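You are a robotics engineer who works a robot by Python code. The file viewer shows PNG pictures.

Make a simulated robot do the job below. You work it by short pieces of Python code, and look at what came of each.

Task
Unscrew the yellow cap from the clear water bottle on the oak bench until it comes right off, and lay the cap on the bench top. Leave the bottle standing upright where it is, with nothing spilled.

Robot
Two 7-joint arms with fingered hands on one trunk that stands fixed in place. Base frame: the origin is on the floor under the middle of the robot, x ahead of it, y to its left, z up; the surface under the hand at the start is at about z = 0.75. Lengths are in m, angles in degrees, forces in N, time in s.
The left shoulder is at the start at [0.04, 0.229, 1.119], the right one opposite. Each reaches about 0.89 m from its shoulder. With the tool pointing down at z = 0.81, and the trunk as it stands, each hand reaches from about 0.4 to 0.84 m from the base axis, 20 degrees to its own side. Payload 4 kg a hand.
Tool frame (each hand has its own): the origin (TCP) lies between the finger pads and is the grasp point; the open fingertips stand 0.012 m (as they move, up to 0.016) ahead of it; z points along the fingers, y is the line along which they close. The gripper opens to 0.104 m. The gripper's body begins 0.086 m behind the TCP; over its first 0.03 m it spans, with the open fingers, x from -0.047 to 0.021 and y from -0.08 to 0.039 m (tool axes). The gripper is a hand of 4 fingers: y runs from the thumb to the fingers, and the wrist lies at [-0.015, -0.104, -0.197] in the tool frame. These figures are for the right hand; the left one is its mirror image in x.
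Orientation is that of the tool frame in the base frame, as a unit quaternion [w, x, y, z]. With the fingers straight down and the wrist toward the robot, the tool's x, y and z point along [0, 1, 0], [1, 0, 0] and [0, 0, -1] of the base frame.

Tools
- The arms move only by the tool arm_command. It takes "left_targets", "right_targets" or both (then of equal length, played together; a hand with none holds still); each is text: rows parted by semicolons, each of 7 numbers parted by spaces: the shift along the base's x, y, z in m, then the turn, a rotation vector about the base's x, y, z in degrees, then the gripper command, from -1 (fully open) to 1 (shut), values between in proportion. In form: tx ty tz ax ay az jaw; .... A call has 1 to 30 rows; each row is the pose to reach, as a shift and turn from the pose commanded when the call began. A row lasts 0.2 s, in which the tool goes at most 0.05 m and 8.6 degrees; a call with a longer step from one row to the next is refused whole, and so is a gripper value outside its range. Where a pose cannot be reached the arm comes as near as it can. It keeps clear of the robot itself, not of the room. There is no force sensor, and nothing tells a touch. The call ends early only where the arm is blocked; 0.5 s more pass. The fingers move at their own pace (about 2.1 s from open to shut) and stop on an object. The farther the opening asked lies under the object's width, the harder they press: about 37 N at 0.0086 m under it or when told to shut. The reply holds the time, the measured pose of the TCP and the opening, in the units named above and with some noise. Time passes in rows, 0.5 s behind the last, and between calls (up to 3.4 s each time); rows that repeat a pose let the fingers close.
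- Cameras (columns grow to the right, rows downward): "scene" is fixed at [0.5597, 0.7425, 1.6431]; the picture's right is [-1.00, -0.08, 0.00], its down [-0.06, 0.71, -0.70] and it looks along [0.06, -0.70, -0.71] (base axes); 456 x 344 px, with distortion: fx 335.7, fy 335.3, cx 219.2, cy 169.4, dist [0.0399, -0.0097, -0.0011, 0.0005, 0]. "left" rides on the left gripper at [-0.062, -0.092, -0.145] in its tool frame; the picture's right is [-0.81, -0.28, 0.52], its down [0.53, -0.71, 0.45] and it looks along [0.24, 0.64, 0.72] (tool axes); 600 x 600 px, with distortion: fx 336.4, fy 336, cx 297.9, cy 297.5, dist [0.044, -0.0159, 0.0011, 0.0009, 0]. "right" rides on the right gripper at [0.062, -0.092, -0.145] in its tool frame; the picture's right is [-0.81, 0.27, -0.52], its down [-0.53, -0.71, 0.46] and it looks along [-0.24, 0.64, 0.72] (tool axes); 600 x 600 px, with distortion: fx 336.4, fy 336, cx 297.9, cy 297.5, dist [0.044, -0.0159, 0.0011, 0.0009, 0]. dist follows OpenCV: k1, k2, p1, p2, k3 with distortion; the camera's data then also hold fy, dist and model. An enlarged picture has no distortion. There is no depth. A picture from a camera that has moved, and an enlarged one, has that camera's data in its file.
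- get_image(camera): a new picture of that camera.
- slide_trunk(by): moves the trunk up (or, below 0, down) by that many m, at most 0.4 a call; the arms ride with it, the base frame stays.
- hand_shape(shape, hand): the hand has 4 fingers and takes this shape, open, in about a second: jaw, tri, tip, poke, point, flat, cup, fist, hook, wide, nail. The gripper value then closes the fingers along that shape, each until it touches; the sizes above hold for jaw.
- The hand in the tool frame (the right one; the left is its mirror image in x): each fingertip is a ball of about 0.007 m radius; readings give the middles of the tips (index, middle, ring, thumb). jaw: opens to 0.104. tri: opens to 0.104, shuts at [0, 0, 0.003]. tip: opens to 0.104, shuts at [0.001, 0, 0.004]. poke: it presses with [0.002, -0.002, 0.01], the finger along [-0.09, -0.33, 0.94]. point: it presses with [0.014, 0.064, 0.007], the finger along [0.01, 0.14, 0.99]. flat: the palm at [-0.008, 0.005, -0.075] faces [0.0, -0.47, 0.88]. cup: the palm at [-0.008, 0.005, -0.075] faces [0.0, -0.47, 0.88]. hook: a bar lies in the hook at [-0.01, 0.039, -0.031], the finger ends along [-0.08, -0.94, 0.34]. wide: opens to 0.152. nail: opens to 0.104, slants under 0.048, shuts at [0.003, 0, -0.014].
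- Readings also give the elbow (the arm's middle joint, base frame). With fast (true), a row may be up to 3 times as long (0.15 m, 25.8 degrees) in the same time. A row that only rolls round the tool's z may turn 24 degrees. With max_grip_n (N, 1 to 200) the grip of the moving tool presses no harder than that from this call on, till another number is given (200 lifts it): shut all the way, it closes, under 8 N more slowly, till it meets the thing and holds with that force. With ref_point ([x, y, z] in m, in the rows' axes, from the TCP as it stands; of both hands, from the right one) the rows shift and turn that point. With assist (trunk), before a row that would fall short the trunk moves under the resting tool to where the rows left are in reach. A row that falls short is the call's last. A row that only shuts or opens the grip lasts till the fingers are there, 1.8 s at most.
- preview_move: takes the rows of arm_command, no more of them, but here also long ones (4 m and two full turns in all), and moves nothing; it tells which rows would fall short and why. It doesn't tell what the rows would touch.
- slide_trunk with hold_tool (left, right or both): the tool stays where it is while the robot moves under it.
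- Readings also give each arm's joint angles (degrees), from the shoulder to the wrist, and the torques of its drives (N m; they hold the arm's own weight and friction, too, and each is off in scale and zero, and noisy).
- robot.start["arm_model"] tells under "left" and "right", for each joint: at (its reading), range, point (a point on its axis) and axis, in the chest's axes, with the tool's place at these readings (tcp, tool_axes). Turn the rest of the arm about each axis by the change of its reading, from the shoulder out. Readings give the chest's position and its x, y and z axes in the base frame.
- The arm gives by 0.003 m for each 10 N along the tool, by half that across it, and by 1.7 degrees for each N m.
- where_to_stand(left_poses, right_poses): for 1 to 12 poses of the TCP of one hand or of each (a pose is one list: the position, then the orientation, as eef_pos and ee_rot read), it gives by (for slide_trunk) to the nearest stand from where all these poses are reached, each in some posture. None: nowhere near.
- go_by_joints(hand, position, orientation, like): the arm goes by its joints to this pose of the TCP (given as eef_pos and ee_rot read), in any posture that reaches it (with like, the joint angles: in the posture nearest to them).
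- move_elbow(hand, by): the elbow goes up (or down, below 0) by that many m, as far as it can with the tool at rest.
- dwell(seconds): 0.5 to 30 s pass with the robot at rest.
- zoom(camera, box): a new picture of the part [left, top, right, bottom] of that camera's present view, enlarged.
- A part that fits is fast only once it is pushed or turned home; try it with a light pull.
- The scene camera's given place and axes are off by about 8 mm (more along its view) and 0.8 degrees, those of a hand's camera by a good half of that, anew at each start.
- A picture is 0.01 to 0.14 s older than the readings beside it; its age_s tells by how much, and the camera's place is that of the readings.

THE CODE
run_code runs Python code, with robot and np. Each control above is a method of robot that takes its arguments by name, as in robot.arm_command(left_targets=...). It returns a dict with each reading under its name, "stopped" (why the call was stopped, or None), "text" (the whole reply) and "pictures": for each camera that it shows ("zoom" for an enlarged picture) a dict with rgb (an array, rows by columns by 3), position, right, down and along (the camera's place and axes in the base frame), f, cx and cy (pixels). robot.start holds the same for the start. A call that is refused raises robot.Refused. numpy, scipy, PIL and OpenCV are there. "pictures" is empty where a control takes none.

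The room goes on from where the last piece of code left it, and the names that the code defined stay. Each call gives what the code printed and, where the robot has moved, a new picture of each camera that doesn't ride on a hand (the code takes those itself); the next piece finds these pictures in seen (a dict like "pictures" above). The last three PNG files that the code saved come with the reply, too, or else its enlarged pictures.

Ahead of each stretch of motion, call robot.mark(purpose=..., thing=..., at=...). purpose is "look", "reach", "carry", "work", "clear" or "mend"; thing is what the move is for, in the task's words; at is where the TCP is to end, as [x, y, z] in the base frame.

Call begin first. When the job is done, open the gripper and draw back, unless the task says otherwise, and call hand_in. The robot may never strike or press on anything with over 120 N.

Request:
begin()

```text
The code runs in /workdir/runs/start0.
t: 0.0
left_eef_pos: [0.5086, 0.0402, 1.1204]
left_ee_rot: [0.0, 0.706, 0.708, 0.0]
left_grip_width: 0.1039
left_shape: jaw
left_fingertips: [[-0.0058, 0.0576, 0.0034], [0.0107, 0.058, 0.0047], [0.0289, 0.0599, -0.0002], [-0.0001, -0.0585, 0.0019]]
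left_joint angles: [92.4, 19.5, -56.0, 108.1, 61.4, -116.8, 71.6]
left_joint torques: [18.13, -2.21, 7.96, -1.83, -0.4, -0.03, -0.21]
left_elbow: [0.37, 0.3186, 1.1477]
right_eef_pos: [0.4715, -0.4121, 1.0904]
right_ee_rot: [0.0, 0.706, 0.708, -0.002]
right_grip_width: 0.1038
right_shape: jaw
right_fingertips: [[0.0058, 0.0574, 0.0029], [-0.0103, 0.0587, 0.0042], [-0.0275, 0.0587, 0.0005], [-0.0006, -0.059, 0.0014]]
right_joint angles: [54.9, 70.0, -13.4, 115.2, 74.4, -102.3, 28.6]
right_joint torques: [10.66, 9.24, 5.32, 0.26, -0.41, 0.59, 0.06]
right_elbow: [0.157, -0.5494, 1.0743]
trunk travel left (down, up): [-0.325, 0.182]
chest position: [0.0149, -0.0012, 1.1184]
chest axes: [[0.9999, -0.0002, -0.0136], [0.0002, 1.0, 0.0], [0.0136, 0.0, 0.9999]]
at 0 s; pictures: scene
```

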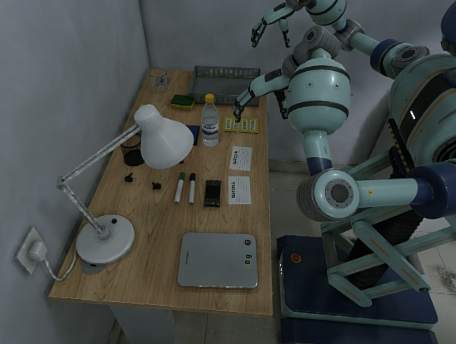

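```python
from PIL import Image
import json
print(robot.start.keys())
print(json.dumps(robot.start['arm_model'],default=lambda o:np.array(o).tolist()))
def save(p,name,scale=1):
    im=Image.fromarray(p['rgb'])
    if scale!=1: im=im.resize((int(im.width*scale),int(im.height*scale)),Image.LANCZOS)
    im.save(name)
def info(p): print({k:v for k,v in p.items() if k!='rgb'})
sc=robot.start['pictures']['scene']; info(sc)
z=robot.zoom(camera='scene',box=[150,60,290,200]); z1=z['pictures']['zoom']; save(z1,'z1.png'); info(z1)
l=robot.get_image(camera='left'); l0=l['pictures']['left']; save(l0,'l0.png'); info(l0)
r=robot.get_image(camera='right'); r0=r['pictures']['right']; save(r0,'r0.png'); info(r0)
```

```text
dict_keys(['stopped', 'text', 't', 'left_eef_pos', 'left_ee_rot', 'left_grip_width', 'left_shape', 'left_fingertips', 'left_joint angles', 'left_joint torques', 'left_elbow', 'right_eef_pos', 'right_ee_rot', 'right_grip_width', 'right_shape', 'right_fingertips', 'right_joint angles', 'right_joint torques', 'right_elbow', 'trunk travel left (down, up)', 'chest position', 'chest axes', 'pictures', 'arm_model'])
{"left": {"at": [92.37, 19.53, -56.03, 108.14, 61.42, -116.83, 71.56], "range": [[-66.0, 170.0], [-23.0, 147.0], [-147.0, 147.0], [2.0, 144.0], [-164.0, 164.0], [-115.0, 115.0], [-172.0, 172.0]], "point": [[0.0248, 0.158, 0.0007], [0.0248, 0.2289, 0.0007], [0.1221, 0.2635, 0.006], [0.3565, 0.3203, 0.036], [0.3801, 0.2371, 0.0962], [0.3674, 0.0554, 0.2096], [0.4017, 0.0555, 0.1666]], "axis": [[0.0, -1.0, 0.0], [-0.0549, 0.0, 0.9985], [-0.9411, -0.3342, -0.0518], [0.232, -0.5267, -0.8178], [0.0592, 0.8468, -0.5286], [-0.7416, -0.3172, -0.5912], [-0.623, -0.0013, 0.7822]], "slides": [false, false, false, false, false, false, false], "tcp": [0.4771, 0.0407, 0.0153],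 "tool_axes": [[-0.0015, 1.0, 0.0004], [0.9996, 0.0015, 0.0269], [0.0269, 0.0004, -0.9996]]}, "right": {"at": [54.89, 69.97, -13.39, 115.15, 74.39, -102.35, 28.6], "range": [[-66.0, 170.0], [-23.0, 147.0], [-147.0, 147.0], [2.0, 144.0], [-164.0, 164.0], [-115.0, 115.0], [-172.0, 172.0]], "point": [[0.0248, -0.1579, 0.0007], [0.0248, -0.2289, 0.0007], [0.0541, -0.326, -0.0193], [0.1445, -0.5501, -0.0452], [0.2161, -0.5274, 0.0288], [0.3317, -0.4263, 0.1786], [0.3658, -0.4264, 0.1355]], "axis": [[0.0, -1.0, 0.0], [-0.564, 0.0, -0.8257], [0.2829, -0.9395, -0.1932], [-0.6241, -0.3333, 0.7067], [0.539, 0.4711, 0.6982], [0.3769, -0.8762, 0.3003], [0.6205, -0.0018, -0.7842]], "slides": [false, false, false, false, false, false, false], "tcp": [0.4408, -0.4119, -0.0162], "tool_axes": [[-0.0018, 1.0, -0.0037], [0.9997, 0.0018, 0.0237], [0.0237, -0.0037, -0.9997]]}}
{'position': array([0.5597, 0.7425, 1.6431]), 'right': array([-0.9965, -0.0841,  0.    ]), 'down': array([-0.06  ,  0.7111, -0.7006]), 'along': array([ 0.0589, -0.6981, -0.7136]), 'f': 335.7, 'cx': 219.2, 'cy': 169.4, 'fy': 335.3, 'dist': array([ 0.0399, -0.0097, -0.0011,  0.0005,  0.    ]), 'model': 'radial', 'age_s': 0.101}
{'position': array([0.5597, 0.7425, 1.6431]), 'right': array([-0.9965, -0.0841,  0.    ]), 'down': array([-0.06  ,  0.7111, -0.7006]), 'along': array([ 0.0589, -0.6981, -0.7136]), 'f': 834.0, 'cx': 226.0, 'cy': 270.5, 'age_s': 0.101}
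{'position': array([ 0.4169, -0.0223,  1.2662]), 'right': array([-0.2733, -0.8106, -0.518 ]), 'down': array([-0.7146,  0.5316, -0.4547]), 'along': array([ 0.644 ,  0.2458, -0.7245]), 'f': 336.4, 'cx': 297.9, 'cy': 297.5, 'fy': 336.0, 'dist': array([ 0.044 , -0.0159,  0.0011,  0.0009,  0.    ]), 'model': 'radial', 'age_s': 0.121}
{'position': array([ 0.3789, -0.3503,  1.2334]), 'right': array([ 0.2787, -0.8076,  0.5197]), 'down': array([-0.7145, -0.536 , -0.4498]), 'along': array([ 0.6419, -0.246 , -0.7263]), 'f': 336.4, 'cx': 297.9, 'cy': 297.5, 'fy': 336.0, 'dist': array([ 0.044 , -0.0159,  0.0011,  0.0009,  0.    ]), 'model': 'radial', 'age_s': 0.126}
at 0 s; pictures: z1.png, l0.png, r0.png
```

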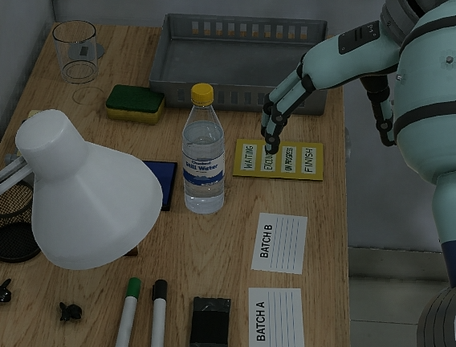

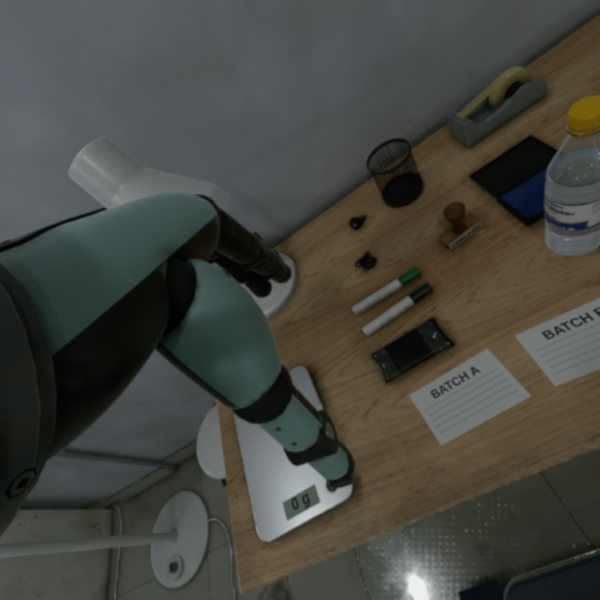

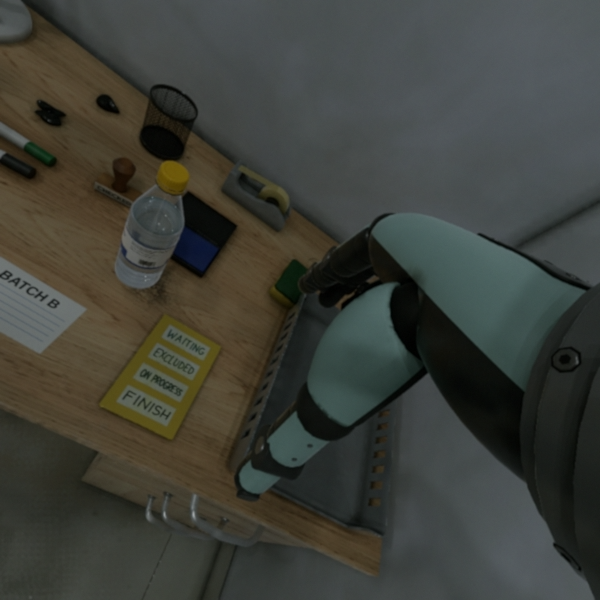

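```python
zs=robot.zoom(camera='scene',box=[180,85,245,150])['pictures']['zoom']; save(zs,'zs.png',2); info(zs); print(zs['rgb'].shape)
zl=robot.zoom(camera='left',box=[430,85,600,275])['pictures']['zoom']; save(zl,'zl.png',1.5); info(zl); print(zl['rgb'].shape)
zr=robot.zoom(camera='right',box=[75,145,235,305])['pictures']['zoom']; save(zr,'zr.png',1.5); info(zr); print(zr['rgb'].shape)
```

```text
{'position': array([0.5597, 0.7425, 1.6431]), 'right': array([-0.9965, -0.0841,  0.    ]), 'down': array([-0.06  ,  0.7111, -0.7006]), 'along': array([ 0.0589, -0.6981, -0.7136]), 'f': 1794.6, 'cx': 263.8, 'cy': 450.4, 'age_s': 0.101}
(347, 456, 3)
{'position': array([ 0.4169, -0.0223,  1.2662]), 'right': array([-0.2733, -0.8106, -0.518 ]), 'down': array([-0.7146,  0.5316, -0.4547]), 'along': array([ 0.644 ,  0.2458, -0.7245]), 'f': 1080.2, 'cx': -355.2, 'cy': 671.3, 'age_s': 0.121}
(600, 600, 3)
{'position': array([ 0.3789, -0.3503,  1.2334]), 'right': array([ 0.2787, -0.8076,  0.5197]), 'down': array([-0.7145, -0.536 , -0.4498]), 'along': array([ 0.6419, -0.246 , -0.7263]), 'f': 1269.4, 'cx': 832.3, 'cy': 571.6, 'age_s': 0.126}
(600, 600, 3)
at 0 s; pictures: zs.png, zl.png, zr.png
```

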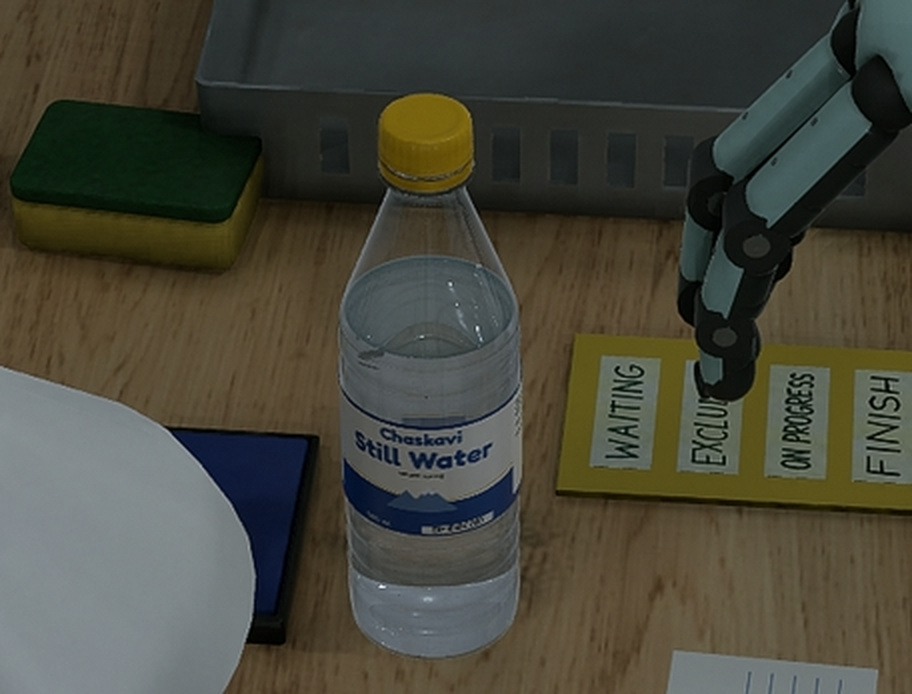

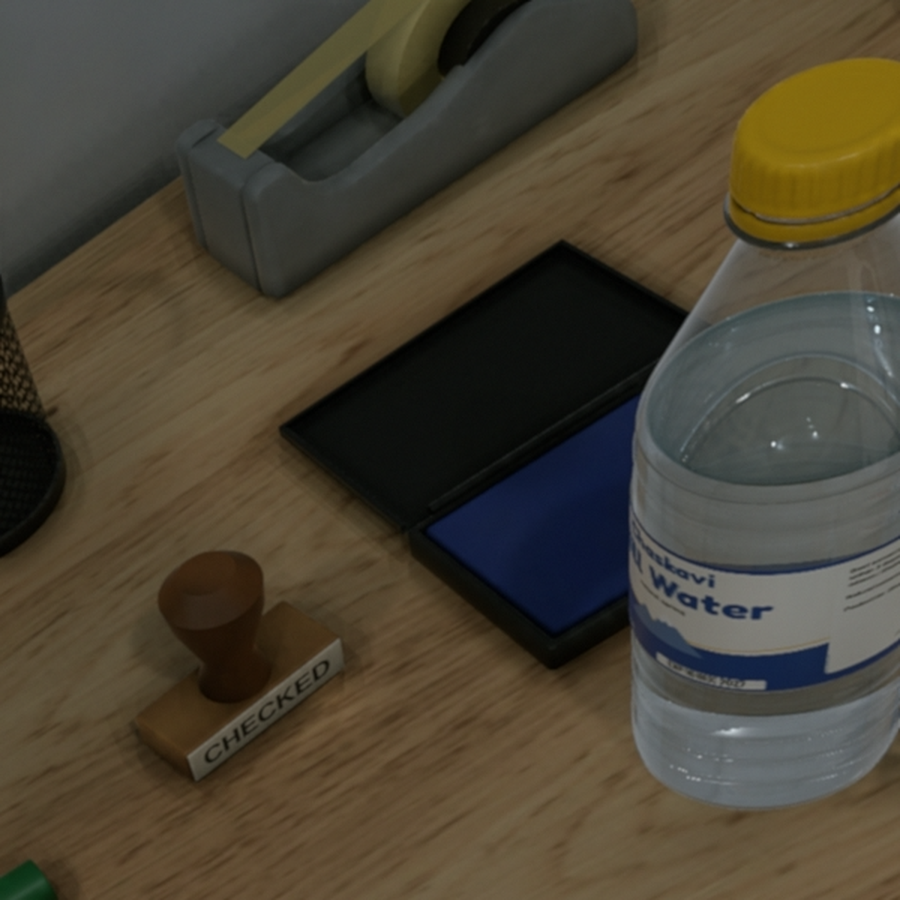

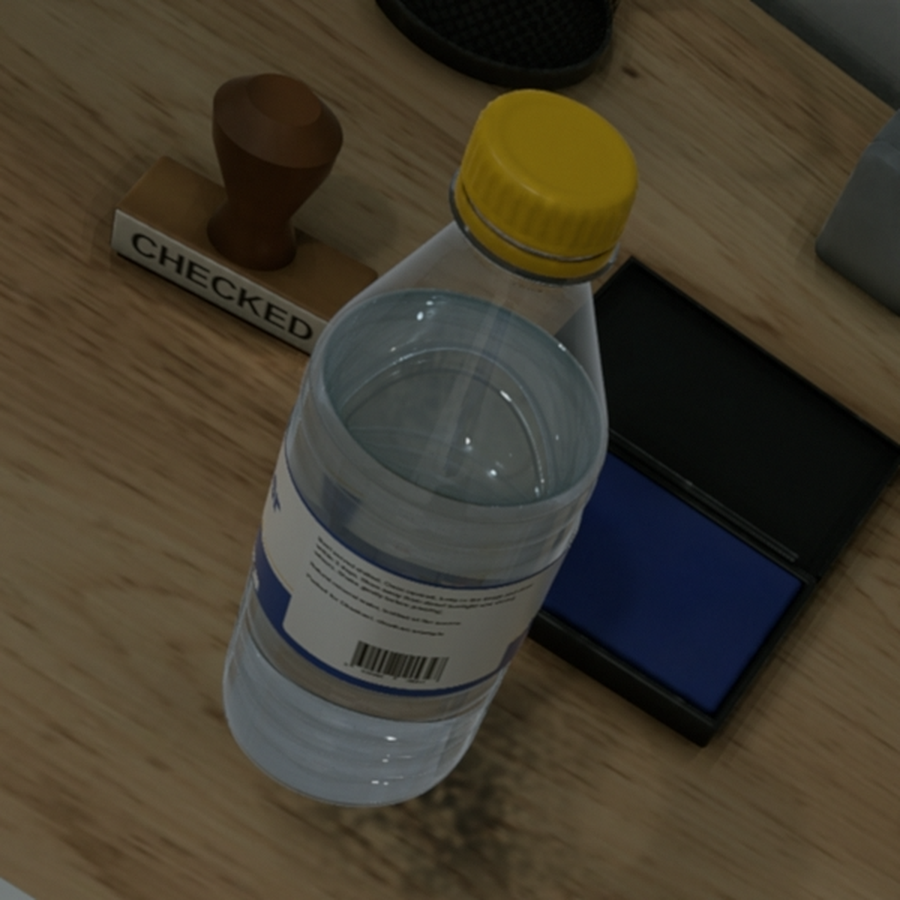

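```python
import cv2
from scipy.spatial.transform import Rotation as Rot
def ray(p,u,v):
    fx=p['f']; fy=p.get('fy',fx)
    if 'dist' in p:
        K=np.array([[fx,0,p['cx']],[0,fy,p['cy']],[0,0,1]])
        x,y=cv2.undistortPoints(np.array([[[u,v]]],float),K,np.array(p['dist'],float))[0,0]
    else: x=(u-p['cx'])/fx; y=(v-p['cy'])/fy
    d=np.array(p['along'])+x*np.array(p['right'])+y*np.array(p['down'])
    return np.array(p['position']),d/np.linalg.norm(d)
def proj(p,X):
    X=np.atleast_2d(X)-np.array(p['position'])
    c=np.stack([X@p['right'],X@p['down'],X@p['along']],1)
    fx=p['f']; fy=p.get('fy',fx)
    K=np.array([[fx,0,p['cx']],[0,fy,p['cy']],[0,0,1]])
    d=np.array(p.get('dist',[0]*5),float)
    return cv2.projectPoints(c,np.zeros(3),np.zeros(3),K,d)[0][:,0]
def tri(rays,w=None):
    A=np.zeros((3,3));b=np.zeros(3)
    for i,(o,d) in enumerate(rays):
        M=np.eye(3)-np.outer(d,d); k=1 if w is None else w[i]
        A+=k*M;b+=k*M@o
    X=np.linalg.solve(A,b)
    return X,[np.linalg.norm(np.cross(X-o,d)) for o,d in rays]
def onz(p,u,v,z):
    o,d=ray(p,u,v); return o+d*(z-o[2])/d[2]
capr=[ray(zs,425/2,120/2),ray(zl,835/1.5,105/1.5),ray(zr,556/1.5,147/1.5)]
print('cap',tri(capr),tri(capr[1:]),tri(capr[::2]))
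# ink pad corner
pr=[ray(zl,553/1.5,637/1.5),ray(zr,519/1.5,600/1.5)]
print('stamp', tri([ray(zl,212/1.5,575/1.5),ray(zr,280/1.5,105/1.5)]))
print('stamp corner', tri([ray(zl,196/1.5,780/1.5),ray(zr,113/1.5,250/1.5)]))
print('Batch B corner',tri([ray(l0,514,335),ray(z1,251,269)]))
print('Batch B corner2',tri([ray(r0,86,308),ray(z1,260,213)]),tri([ray(r0,41,352),ray(z1,307,217)]))
print('inkpad corner',tri([ray(zr,705/1.5,745/1.5),ray(zs,319/2,455/2)]))
for z in (0.74,0.75,0.76):
    print(z,onz(zs,434/2,608/2,z),onz(zl,765/1.5,740/1.5,z),onz(zr,350/1.5,715/1.5,z))
```

```text
cap (array([ 0.67554214, -0.26222838,  0.97172157]), [np.float64(0.007684573741587797), np.float64(0.0044107521197647315), np.float64(0.009616055773508141)]) (array([ 0.67688618, -0.26087318,  0.96576764]), [np.float64(0.006157408811406778), np.float64(0.006157408811407114)]) (array([ 0.6732296 , -0.26454584,  0.97140858]), [np.float64(0.00828289828274539), np.float64(0.008282898282745574)])
stamp (array([ 0.77922889, -0.16059801,  0.82648241]), [np.float64(0.0062644332074876866), np.float64(0.006264433207487721)])
stamp corner (array([ 0.76439758, -0.13132332,  0.75479326]), [np.float64(0.0065395559520756525), np.float64(0.0065395559520756725)])
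Batch B corner (array([ 0.59460227, -0.11614454,  0.77105479]), [np.float64(0.0008737996257258673), np.float64(0.0008737996257258864)])
Batch B corner2 (array([ 0.58325741, -0.24554513,  0.76363725]), [np.float64(0.006592251545853371), np.float64(0.006592251545853634)]) (array([ 0.51021544, -0.24284598,  0.76477045]), [np.float64(0.00507214584463622), np.float64(0.005072145844636334)])
inkpad corner (array([ 0.72529638, -0.34439768,  0.76373717]), [np.float64(0.00995899722339061), np.float64(0.009958997223390647)])
0.74 [ 0.68321626 -0.29469424  0.74      ] [ 0.68523341 -0.26503422  0.74      ] [ 0.67551913 -0.25815645  0.74      ]
0.75 [ 0.68184857 -0.28320941  0.75      ] [ 0.68013395 -0.26042126  0.75      ] [ 0.66950739 -0.26002397  0.75      ]
0.76 [ 0.68048087 -0.27172459  0.76      ] [ 0.67503449 -0.25580829  0.76      ] [ 0.66349565 -0.26189149  0.76      ]
at 0 s; pictures: none, as the robot has not moved
```

```python
def up(p,name,s=2,g=0.7):
    a=(255*(p['rgb']/255.)**g).astype(np.uint8)
    Image.fromarray(a).resize((int(a.shape[1]*s),int(a.shape[0]*s)),Image.LANCZOS).save(name)
s2=robot.zoom(camera='scene',box=[165,110,275,215])['pictures']['zoom']; up(s2,'s2.png',2)
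l2=robot.zoom(camera='left',box=[340,190,600,450])['pictures']['zoom']; up(l2,'l2.png',1.5)
r2=robot.zoom(camera='right',box=[0,130,320,450])['pictures']['zoom']; up(r2,'r2.png',1.5)
```

```text
at 0 s; pictures: s2.png, l2.png, r2.png
```

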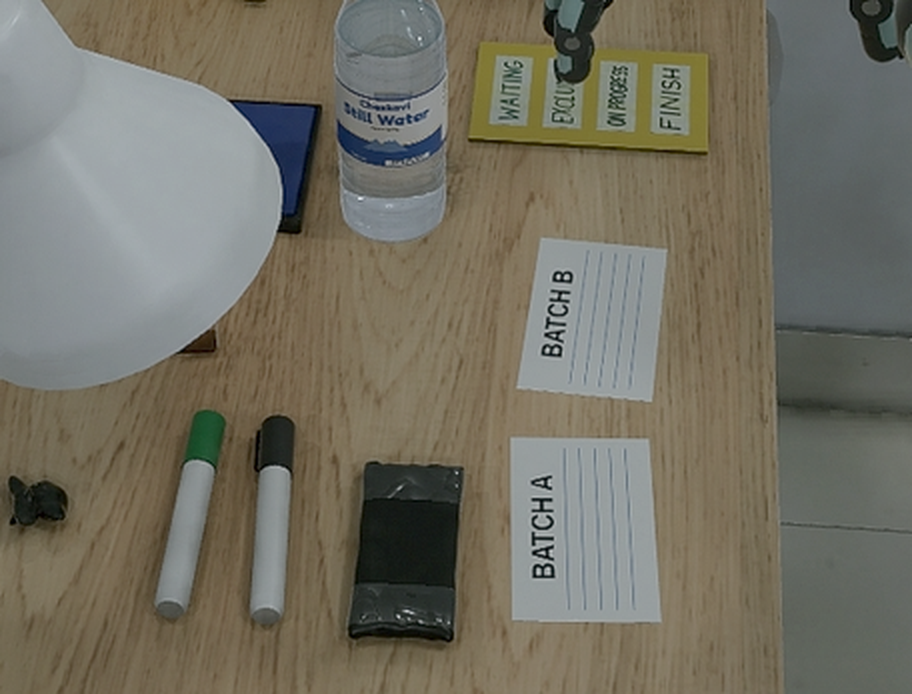

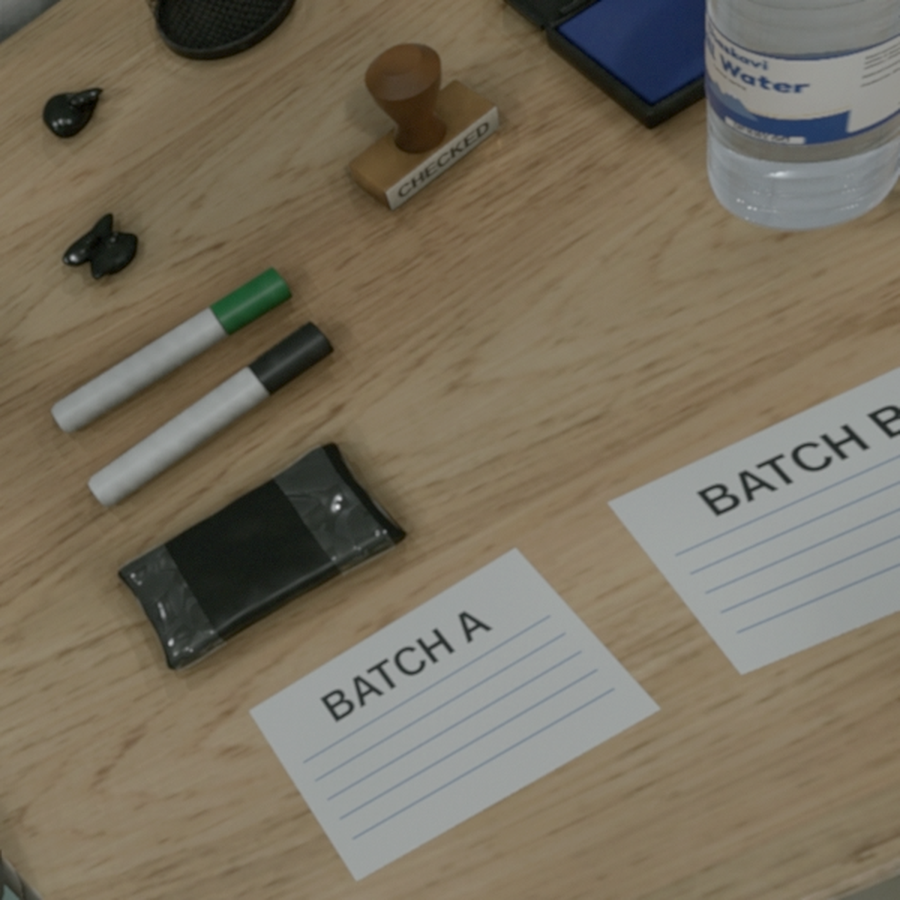

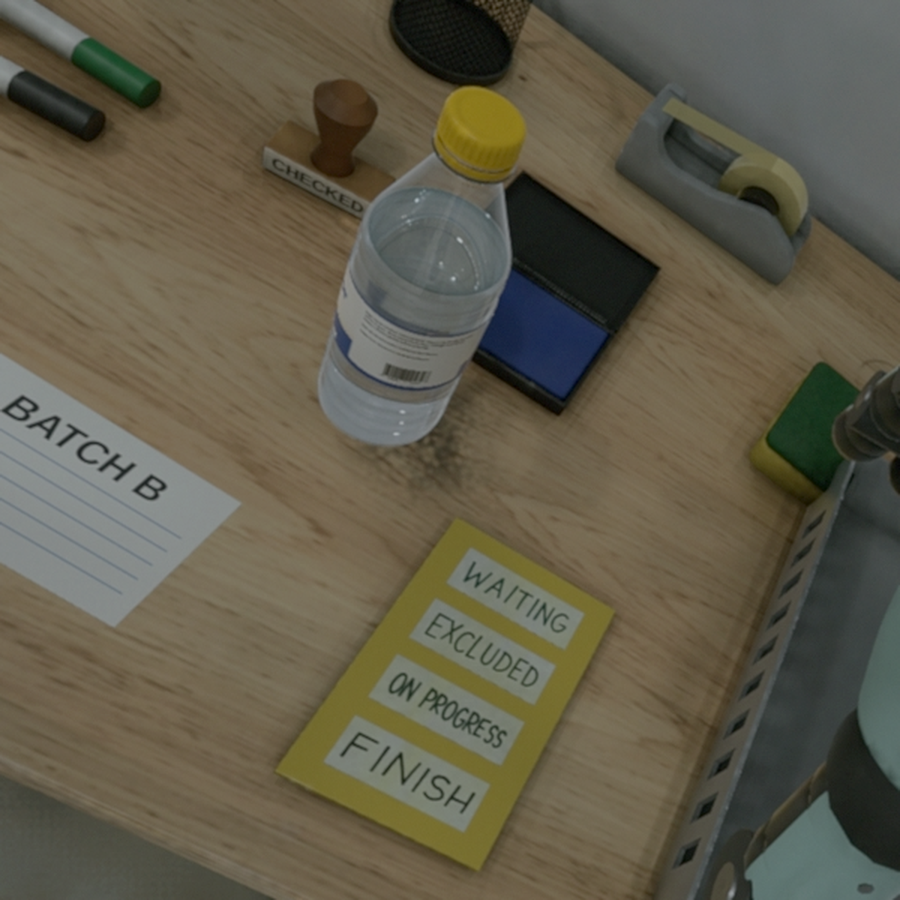

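```python
from scipy.optimize import least_squares
def px(u,v,s): return ((u+.5)/s-.5,(v+.5)/s-.5)
S2=lambda u,v:('s',s2,px(u,v,2)); L2=lambda u,v:('l',l2,px(u,v,1.5)); R2=lambda u,v:('r',r2,px(u,v,1.5))
ZS=lambda u,v:('s',zs,px(u,v,2)); ZL=lambda u,v:('l',zl,px(u,v,1.5)); ZR=lambda u,v:('r',zr,px(u,v,1.5))
feats={
 'A1':([S2(511,437),L2(516,548)],0),'A2':([S2(649,438),L2(660,708)],0),'A3':([S2(661,622),L2(357,880)],0),'A4':([S2(513,620),L2(250,712)],0),
 'B1':([S2(517,387),L2(608,502)],0),'B2':([S2(652,401),L2(743,674)],0),'B3':([S2(541,238),R2(241,503)],0),'B4':([S2(667,249),R2(114,626)],0),
 'Y1':([S2(469,137),R2(457,518)],'y'),'Y2':([S2(481,42),R2(614,610)],'y'),'Y3':([S2(708,53),R2(480,868)],'y'),'Y4':([S2(707,150),R2(277,770)],'y'),
 'g':([S2(200,464),L2(219,320),R2(78,48)],'m'),'k':([S2(274,468),L2(259,380),R2(14,83)],'m'),
 'cap':([ZS(425,120),ZL(835,105),ZR(556,147)],None),
 'stampc':([ZL(189,757),ZR(116,210)],None),
 'lid':([ZL(562,241),R2(660,267)],None),
 'knob':([ZL(212,572),ZR(280,100)],None),
}
def adj(p,c):
    R=Rot.from_rotvec(c[3:]).as_matrix()
    q=dict(p); q['position']=np.array(p['position'])+c[:3]
    for k in('right','down','along'): q[k]=R@np.array(p[k])
    return q
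names=list(feats)
X0=[tri([ray(p,*uv) for _,p,uv in feats[n][0]])[0] for n in names]
sig={'s':(0.006,np.radians(0.6)),'l':(0.003,np.radians(0.35)),'r':(0.003,np.radians(0.35))}
def res(x):
    C={'s':x[0:6],'l':x[6:12],'r':x[12:18]}; zt=x[18]; X=x[19:].reshape(-1,3); r=[]
    for k in C: r+=list(C[k][:3]/sig[k][0])+list(C[k][3:]/sig[k][1])
    for n,P in zip(names,X):
        obs,h=feats[n]
        for c,p,uv in obs:
            r+=list((proj(adj(p,C[c]),P)[0]-uv)/(1.0 if h in(0,'y') else 2.5))
        if h==0: r.append((P[2]-zt)/0.0003)
        if h=='y': r.append((P[2]-zt-0.003)/0.001)
    return np.array(r)
sol=least_squares(res,np.r_[np.zeros(18),0.755,np.ravel(X0)],x_scale=0.01)
x=sol.x; print(sol.cost); print(np.round(x[:18].reshape(3,6)*[1e3,1e3,1e3,57.3,57.3,57.3],2),x[18])
cov=np.linalg.inv(sol.jac.T@sol.jac); sd=np.sqrt(np.diag(cov))
for i,n in enumerate(names): print(n,np.round(x[19+3*i:22+3*i],4),np.round(sd[19+3*i:22+3*i],4))
print(np.round(sol.fun,1))
CC={'s':x[0:6],'l':x[6:12],'r':x[12:18]}
```

```text
5.135081716899843
[[ 1.2   0.45 -2.49  0.59  0.06 -0.11]
 [-2.62  0.68 -2.37  0.19  0.21 -0.07]
 [ 2.32 -0.79  2.99 -0.14 -0.31 -0.03]] 0.7496632740312452
A1 [ 0.5958 -0.0796  0.7497] [0.0032 0.0029 0.0047]
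A2 [ 0.5208 -0.0849  0.7497] [0.003  0.0028 0.0047]
A3 [0.512  0.0412 0.7497] [0.003  0.0028 0.0047]
A4 [0.5867 0.0465 0.7497] [0.0032 0.0029 0.0047]
B1 [ 0.5949 -0.1177  0.7497] [0.0032 0.0029 0.0047]
B2 [ 0.5193 -0.114   0.7496] [0.003  0.0028 0.0047]
B3 [ 0.5882 -0.2437  0.7496] [0.0032 0.0032 0.0047]
B4 [ 0.5133 -0.2397  0.7497] [0.003  0.0032 0.0047]
Y1 [ 0.6374 -0.3293  0.7526] [0.0035 0.0036 0.0047]
Y2 [ 0.637  -0.4267  0.7526] [0.0036 0.0041 0.0048]
Y3 [ 0.4898 -0.4272  0.7528] [0.0031 0.0039 0.0048]
Y4 [ 0.4898 -0.3291  0.7527] [0.003  0.0034 0.0048]
g [ 0.7579 -0.0336  0.7632] [0.0041 0.0033 0.0051]
k [ 0.7173 -0.0334  0.7629] [0.0039 0.0032 0.0051]
cap [ 0.6782 -0.2613  0.9643] [0.0032 0.0029 0.0032]
stampc [ 0.7662 -0.1307  0.768 ] [0.0044 0.0033 0.0053]
lid [ 0.8767 -0.3429  0.7602] [0.0067 0.0047 0.0069]
knob [ 0.7813 -0.1605  0.8261] [0.0043 0.0032 0.0047]
[ 0.2  0.1 -0.4  1.   0.1 -0.2 -0.9  0.2 -0.8  0.5  0.6 -0.2  0.8 -0.3
  1.  -0.4 -0.9 -0.1 -0.   0.1  0.  -0.   0.  -0.3  0.3  0.1  0.1  0.1
 -0.2 -0.2 -0.   0.1 -0.  -0.   0.2  0.1 -0.   0.  -0.1  0.2  0.1 -0.
  0.   0.1 -0.3 -0.1  0.  -0.1 -0.  -0.4 -0.1 -0.1 -0.1 -0.3 -0.2 -0.1
  0.1 -0.   0.5  0.2  0.2 -0.2 -0.1  0.5  0.3  0.2 -0.3 -0.1 -0.3  0.1
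 -0.   0.1  0.1 -0.1  0.1 -0.   0.   0.1  0.4  0.2 -0.2 -0.1  0.1  0.
  0.7  0.4 -0.2 -0.3  0.2 -0.1 -0.2 -0.7  0.1  0.6  0.2 -0.2 -0.2 -0.4
 -0.2  0.3  0.   0.   0.  -0.  -0.1 -0.2 -0.1  0.1]
at 0 s; pictures: none, as the robot has not moved
```

```python
from PIL import ImageDraw
def overlay(p,c,rings,name,s=2,g=0.7,pts=()):
    q=adj(p,c)
    a=(255*(p['rgb']/255.)**g).astype(np.uint8)
    im=Image.fromarray(a).resize((int(a.shape[1]*s),int(a.shape[0]*s)),Image.LANCZOS); d=ImageDraw.Draw(im)
    th=np.linspace(0,2*np.pi,61)
    for (cx,cy,z,r) in rings:
        uv=(proj(q,np.c_[cx+r*np.cos(th),cy+r*np.sin(th),z+0*th])+.5)*s-.5
        for u,v in uv: d.ellipse([u-1,v-1,u+1,v+1],fill=(255,0,0))
    for P in pts:
        u,v=(proj(q,P)[0]+.5)*s-.5; d.ellipse([u-3,v-3,u+3,v+3],outline=(0,255,0))
    im.save(name)
bx,by=0.6782,-0.2613
rings=[(bx,by,0.9643,0.0145),(bx,by,0.950,0.016),(bx,by,0.944,0.0165),(bx,by,0.89,0.032),(bx,by,0.83,0.032),(bx,by,0.757,0.032)]
overlay(zs,CC['s'],rings,'o1.png',2); overlay(zl,CC['l'],rings,'o2.png',1.5); overlay(zr,CC['r'],rings,'o3.png',1.5)
print('lamp top',tri([ray(adj(sc,CC['s']),146,113),ray(adj(l0,CC['l']),86,160)]))
print('lamp base',onz(adj(sc,CC['s']),105,240,0.77))
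for z in (0.95,1.0,1.05,1.1): print(z,onz(adj(sc,CC['s']),193,140,z),onz(adj(sc,CC['s']),165,168,z))
```

```text
lamp top (array([0.77217531, 0.15215424, 1.19095377]), [np.float64(0.0006194561526627275), np.float64(0.0006194561526629999)])
lamp base [0.94458013 0.22803706 0.77      ]
0.95 [ 0.70715663 -0.03881571  0.95      ] [0.77047297 0.08845844 0.95      ]
1.0 [0.69656793 0.01778375 1.        ] [0.75530018 0.13584328 1.        ]
1.05 [0.68597924 0.07438321 1.05      ] [0.7401274  0.18322812 1.05      ]
1.1 [0.67539054 0.13098267 1.1       ] [0.72495461 0.23061296 1.1       ]
at 0 s; pictures: o1.png, o2.png, o3.png
```

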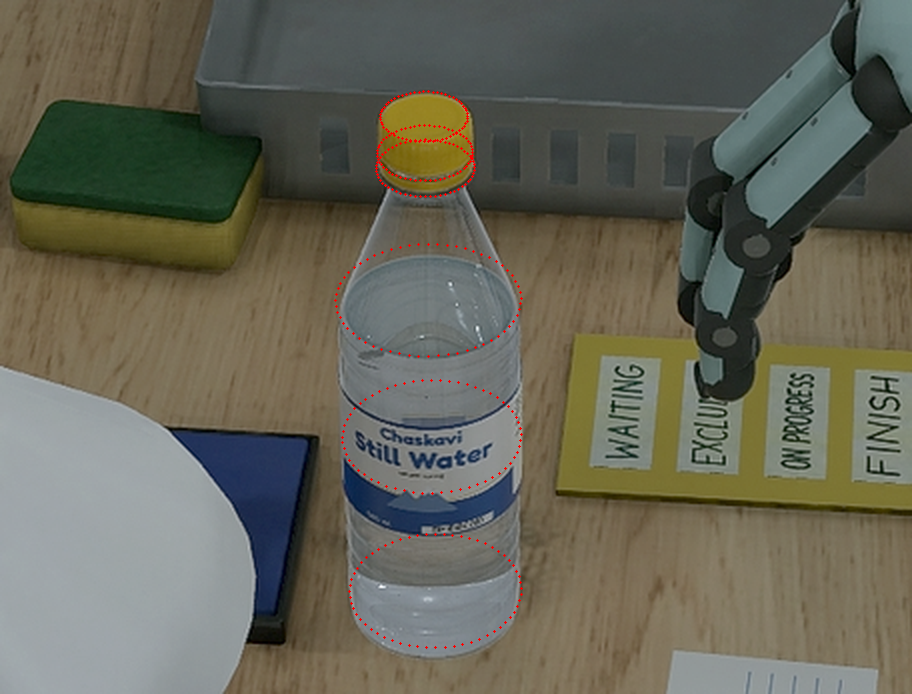

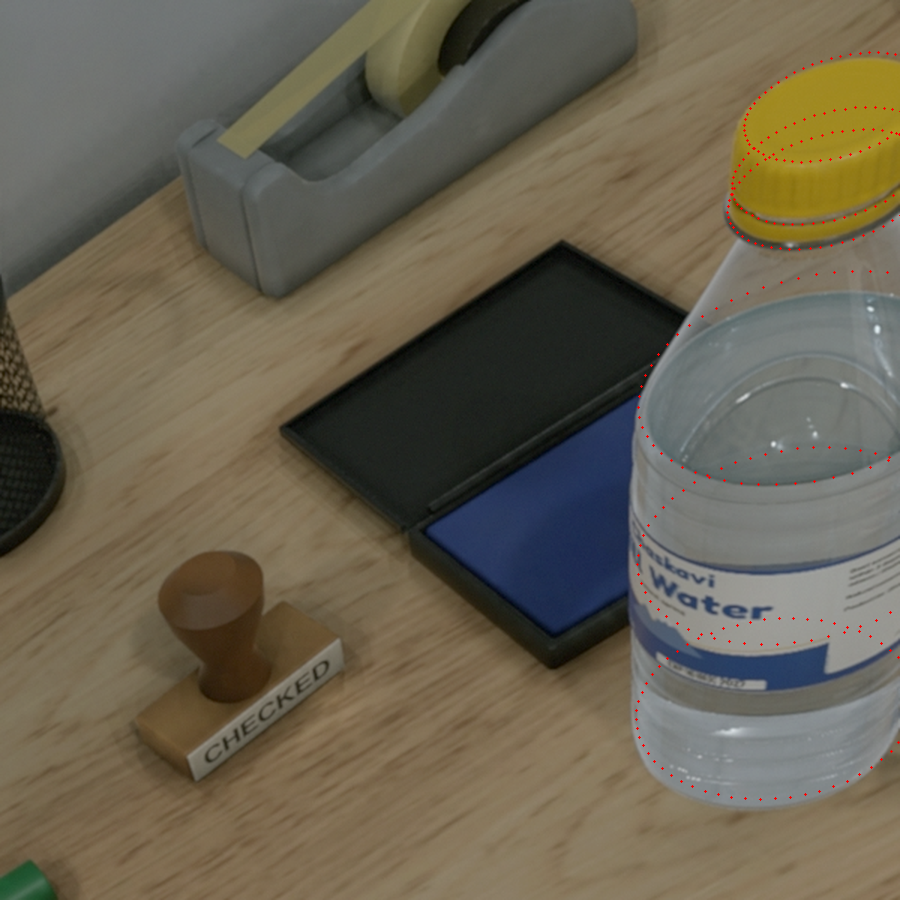

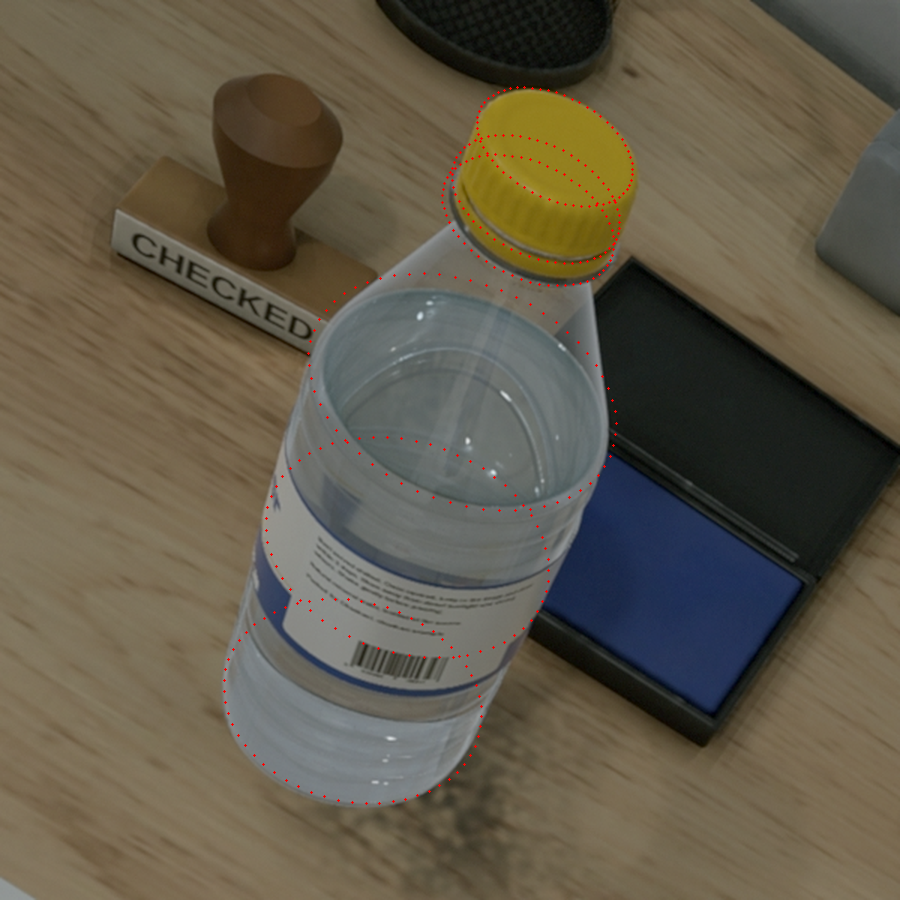

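```python
from scipy.spatial.transform import Slerp
def q2R(q): return Rot.from_quat([q[1],q[2],q[3],q[0]])
def R2q(R): q=R.as_quat(); return [q[3],q[0],q[1],q[2]]
Rdown=Rot.from_matrix(np.array([[0,1,0],[1,0,0],[0,0,-1]]).T)
def Rcap(psi): return Rot.from_euler('z',psi,degrees=True)*Rdown
def Rside(az,tilt):
    a,t=np.radians([az,tilt]); z=np.array([np.cos(a)*np.cos(t),np.sin(a)*np.cos(t),-np.sin(t)]); y=np.array([-np.sin(a),np.cos(a),0]); x=np.cross(y,z)
    return Rot.from_matrix(np.c_[x,y,z])
st=robot.start
cmd={h:(np.array(st[h+'_eef_pos']),q2R(st[h+'_ee_rot'])) for h in('left','right')}
def rows(h,poses):
    p0,R0=cmd[h]; out=[]
    for p,R,g in poses:
        rv=np.degrees((R*R0.inv()).as_rotvec()); d=np.array(p)-p0
        out.append(' '.join('%.5f'%v for v in d)+' '+' '.join('%.3f'%v for v in rv)+' %.3f'%g)
    return '; '.join(out)
B=np.array([bx,by,0])
for az,t in((-62,12),(-50,12),(-62,20),(-40,15)):
    R=Rside(az,t); g=np.array([bx,by,0.845])+0.006*R.as_matrix()[:,2]
    pre=g-0.09*R.as_matrix()[:,2]
    print(az,t,robot.preview_move(left_targets=rows('left',[(pre,R,-1),(g,R,-1)]))['text'])
c=np.array([bx,by,0.96])
print(robot.preview_move(right_targets=rows('right',[(c+[0,0,.05],Rcap(0),-1)]+[(c,Rcap(p),-1) for p in range(0,-140,-10)]))['text'])
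print(robot.preview_move(right_targets=rows('right',[(c+[0,0,.05],Rcap(0),-1)]+[(c,Rcap(p),-1) for p in range(0,140,10)]))['text'])
```

```text
-62 12 every row is in reach
left fingertips at the last pose, as now bent (base frame): [[0.732, -0.242, 0.85], [0.731, -0.239, 0.833], [0.729, -0.232, 0.817], [0.627, -0.295, 0.844]]
-50 12 every row is in reach
left fingertips at the last pose, as now bent (base frame): [[0.727, -0.231, 0.85], [0.726, -0.228, 0.833], [0.722, -0.222, 0.817], [0.636, -0.304, 0.844]]
-62 20 every row is in reach
left fingertips at the last pose, as now bent (base frame): [[0.732, -0.242, 0.849], [0.73, -0.238, 0.832], [0.727, -0.229, 0.818], [0.627, -0.295, 0.843]]
-40 15 left hand would fall short: row 2 (row 2: joint 2, 7 at its end (1 is at the shoulder); short by 0.022 m and 0.0 degrees; the last pose is in reach with the trunk moved by -0.1 m; with assist the robot looks for a place from which the rows are in reach)
left fingertips at the last pose, as now bent (base frame): [[0.721, -0.223, 0.849], [0.719, -0.22, 0.833], [0.713, -0.213, 0.817], [0.644, -0.311, 0.844]]
right hand would fall short: row 14, 15 (row 14: joint 6 at its end (1 is at the shoulder); short by 0.001 m and 9.0 degrees; no clear posture reaches the last pose from here; it does with the tool turned by [3.0, -30.0, 0.0] degrees about the base axes; with assist the robot looks for a place from which the rows are in reach)
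right fingertips at the last pose, as now bent (base frame): [[0.642, -0.309, 0.957], [0.629, -0.299, 0.956], [0.616, -0.288, 0.96], [0.713, -0.216, 0.958]]
right hand would fall short: row 12, 13, 14, 15 (row 12: the arm is stretched; short by 0.002 m and 10.0 degrees; no clear posture reaches the last pose from here; it does with the tool turned by [-3.0, -30.0, 0.0] degrees about the base axes; with assist the robot looks for a place from which the rows are in reach)
right fingertips at the last pose, as now bent (base frame): [[0.633, -0.22, 0.957], [0.646, -0.209, 0.956], [0.659, -0.198, 0.96], [0.713, -0.306, 0.958]]
at 0 s; pictures: scene
```

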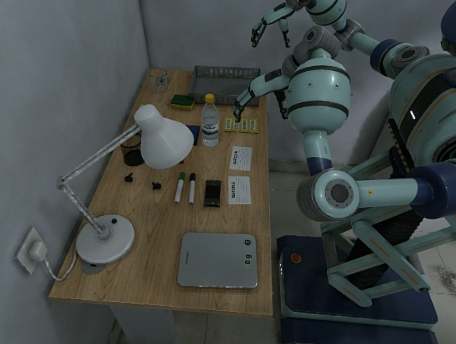

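```python
def ease(n):
    t=np.arange(1,n+1)/n
    return t-np.sin(2*np.pi*t)/(2*np.pi)*0.55
def bez(P,s):
    P=[np.array(p,float) for p in P]
    while len(P)>1: P=[(1-s)*a+s*b for a,b in zip(P[:-1],P[1:])]
    return P[0]
def path(P,R0,R1,g0,g1,n,rend=1.0):
    rv=(R1*R0.inv()).as_rotvec(); out=[]
    for s in ease(n):
        out.append((bez(P,s),Rot.from_rotvec(rv*min(1,s/rend))*R0,g0+(g1-g0)*s))
    return out
def check(h,poses):
    p,R=cmd[h]; a=b=0
    for q,Q,_ in poses:
        a=max(a,np.linalg.norm(q-p)); b=max(b,np.degrees((Q*R.inv()).magnitude())); p,R=q,Q
    return round(a,4),round(b,2)
last={}
def go(h,poses,**kw):
    r=robot.arm_command(**{h+'_targets':rows(h,poses)},**kw)
    cmd[h]=(np.array(poses[-1][0]),poses[-1][1]); last['r']=r
    print(r['text']); 
    if r['stopped']: print('STOPPED',r['stopped'])
    return r
RL=Rside(-60,12); zL=RL.as_matrix()[:,2]
gL=np.array([bx,by,0.845])+0.006*zL
preL=gL-0.075*zL
p0=cmd['left'][0]
P=path([p0,p0+[0.03,-0.06,-0.12],preL-0.08*zL,preL],cmd['left'][1],RL,-1,-1,16,0.97)
print(check('left',P)); pv=robot.preview_move(left_targets=rows('left',P)); print(pv['text'])
if 'every row is in reach' in pv['text']:
    robot.mark(purpose='reach',thing='clear water bottle',at=list(map(float,gL)))
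    r=go('left',P)
    l1=robot.get_image(camera='left')['pictures']['left']; r1=robot.get_image(camera='right')['pictures']['right']
    up(l1,'l1.png',1.5); up(r1,'r1.png',1.5)
```

```text
(np.float64(0.0413), np.float64(8.18))
every row is in reach
left fingertips at the last pose, as now bent (base frame): [[0.694, -0.176, 0.865], [0.694, -0.174, 0.849], [0.691, -0.167, 0.833], [0.592, -0.233, 0.86]]
t: 4.2
left_eef_pos: [0.6442, -0.2012, 0.8591]
left_ee_rot: [0.546, 0.388, 0.674, -0.313]
left_grip_width: 0.1037
left_shape: jaw
left_fingertips: [[-0.0058, 0.0576, 0.0034], [0.0107, 0.058, 0.0047], [0.0289, 0.0599, -0.0002], [-0.0001, -0.0585, 0.0019]]
left_joint angles: [45.2, -1.1, -68.2, 75.8, -30.8, -45.4, 155.5]
left_joint torques: [16.54, -7.41, 6.44, 4.28, -0.52, -0.06, -0.35]
left_elbow: [0.2925, 0.1924, 0.8895]
right_eef_pos: [0.471, -0.4116, 1.0911]
right_ee_rot: [0.0, 0.706, 0.708, -0.004]
right_grip_width: 0.1038
right_shape: jaw
right_fingertips: [[0.0058, 0.0574, 0.0029], [-0.0103, 0.0587, 0.0042], [-0.0275, 0.0587, 0.0005], [-0.0006, -0.059, 0.0014]]
right_joint angles: [54.8, 69.4, -13.0, 115.2, 74.0, -103.0, 28.5]
right_joint torques: [10.84, 9.01, 5.45, 0.43, -0.24, 0.58, 0.05]
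right_elbow: [0.1593, -0.5493, 1.0704]
left joints allow a turn about the tool's z of: [30.0, -170.0]
trunk travel left (down, up): [-0.325, 0.182]
chest position: [0.0149, -0.0013, 1.1182]
chest axes: [[0.9999, -0.0002, -0.0136], [0.0002, 1.0, 0.0], [0.0136, 0.0, 0.9999]]
at 4 s; pictures: scene, l1.png, r1.png
```

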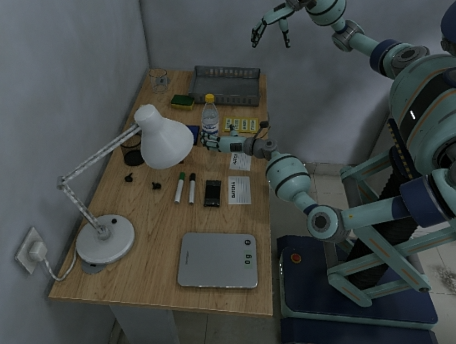

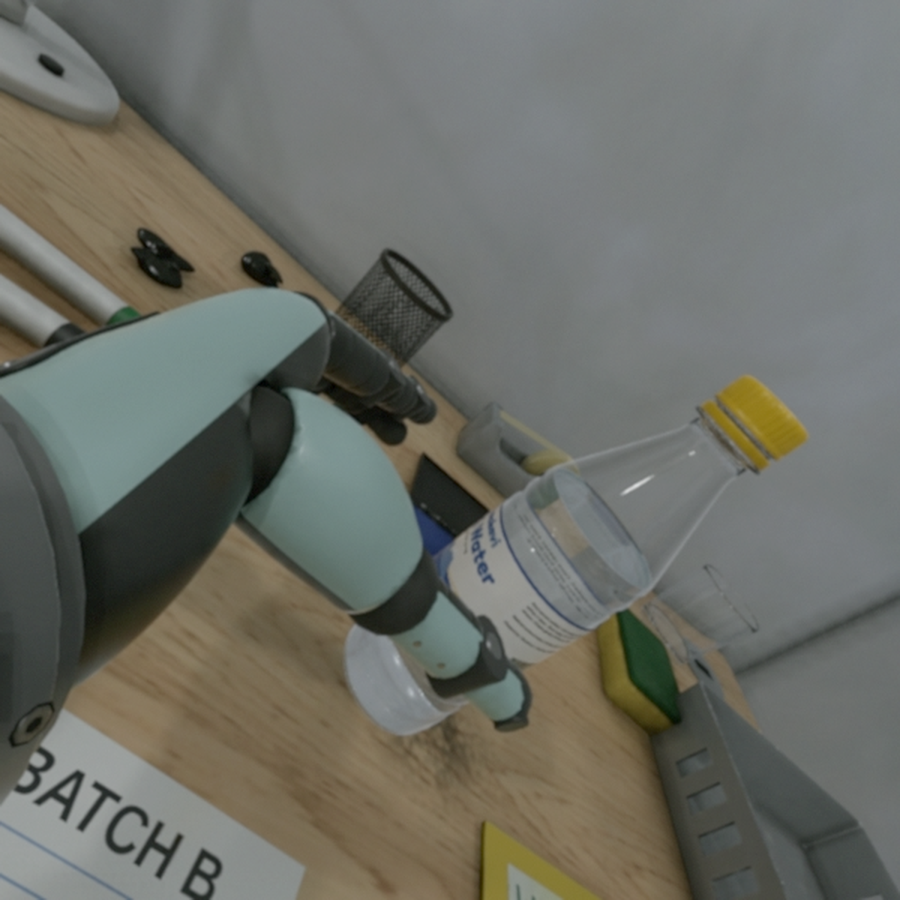

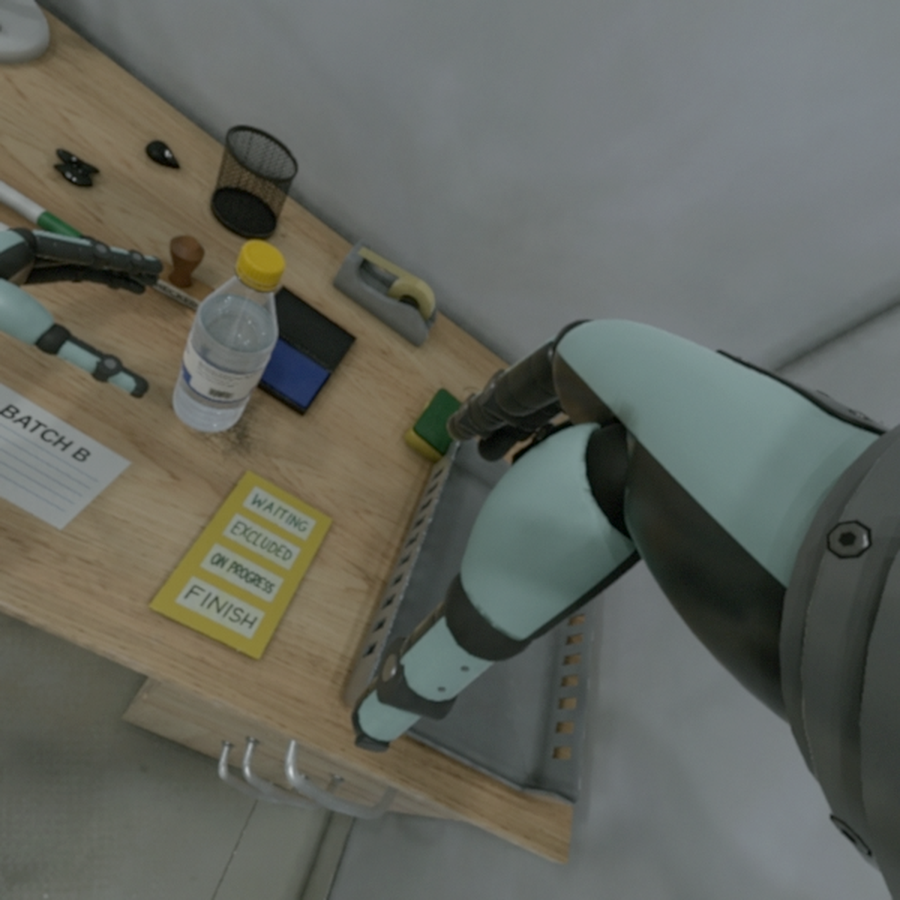

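```python
def adjc(p,c):
    M=np.c_[p['right'],p['down'],p['along']]
    return adj(p,np.r_[M@c[:3],M@c[3:]])
l1c=robot.zoom(camera='left',box=[430,225,570,365])['pictures']['zoom']; up(l1c,'l1c.png',1.5)
l1d=robot.zoom(camera='left',box=[150,420,390,600])['pictures']['zoom']; up(l1d,'l1d.png',1.5)
r1c=robot.zoom(camera='right',box=[20,130,220,330])['pictures']['zoom']; up(r1c,'r1c.png',1.5)
```

```text
at 4 s; pictures: l1c.png, l1d.png, r1c.png
```

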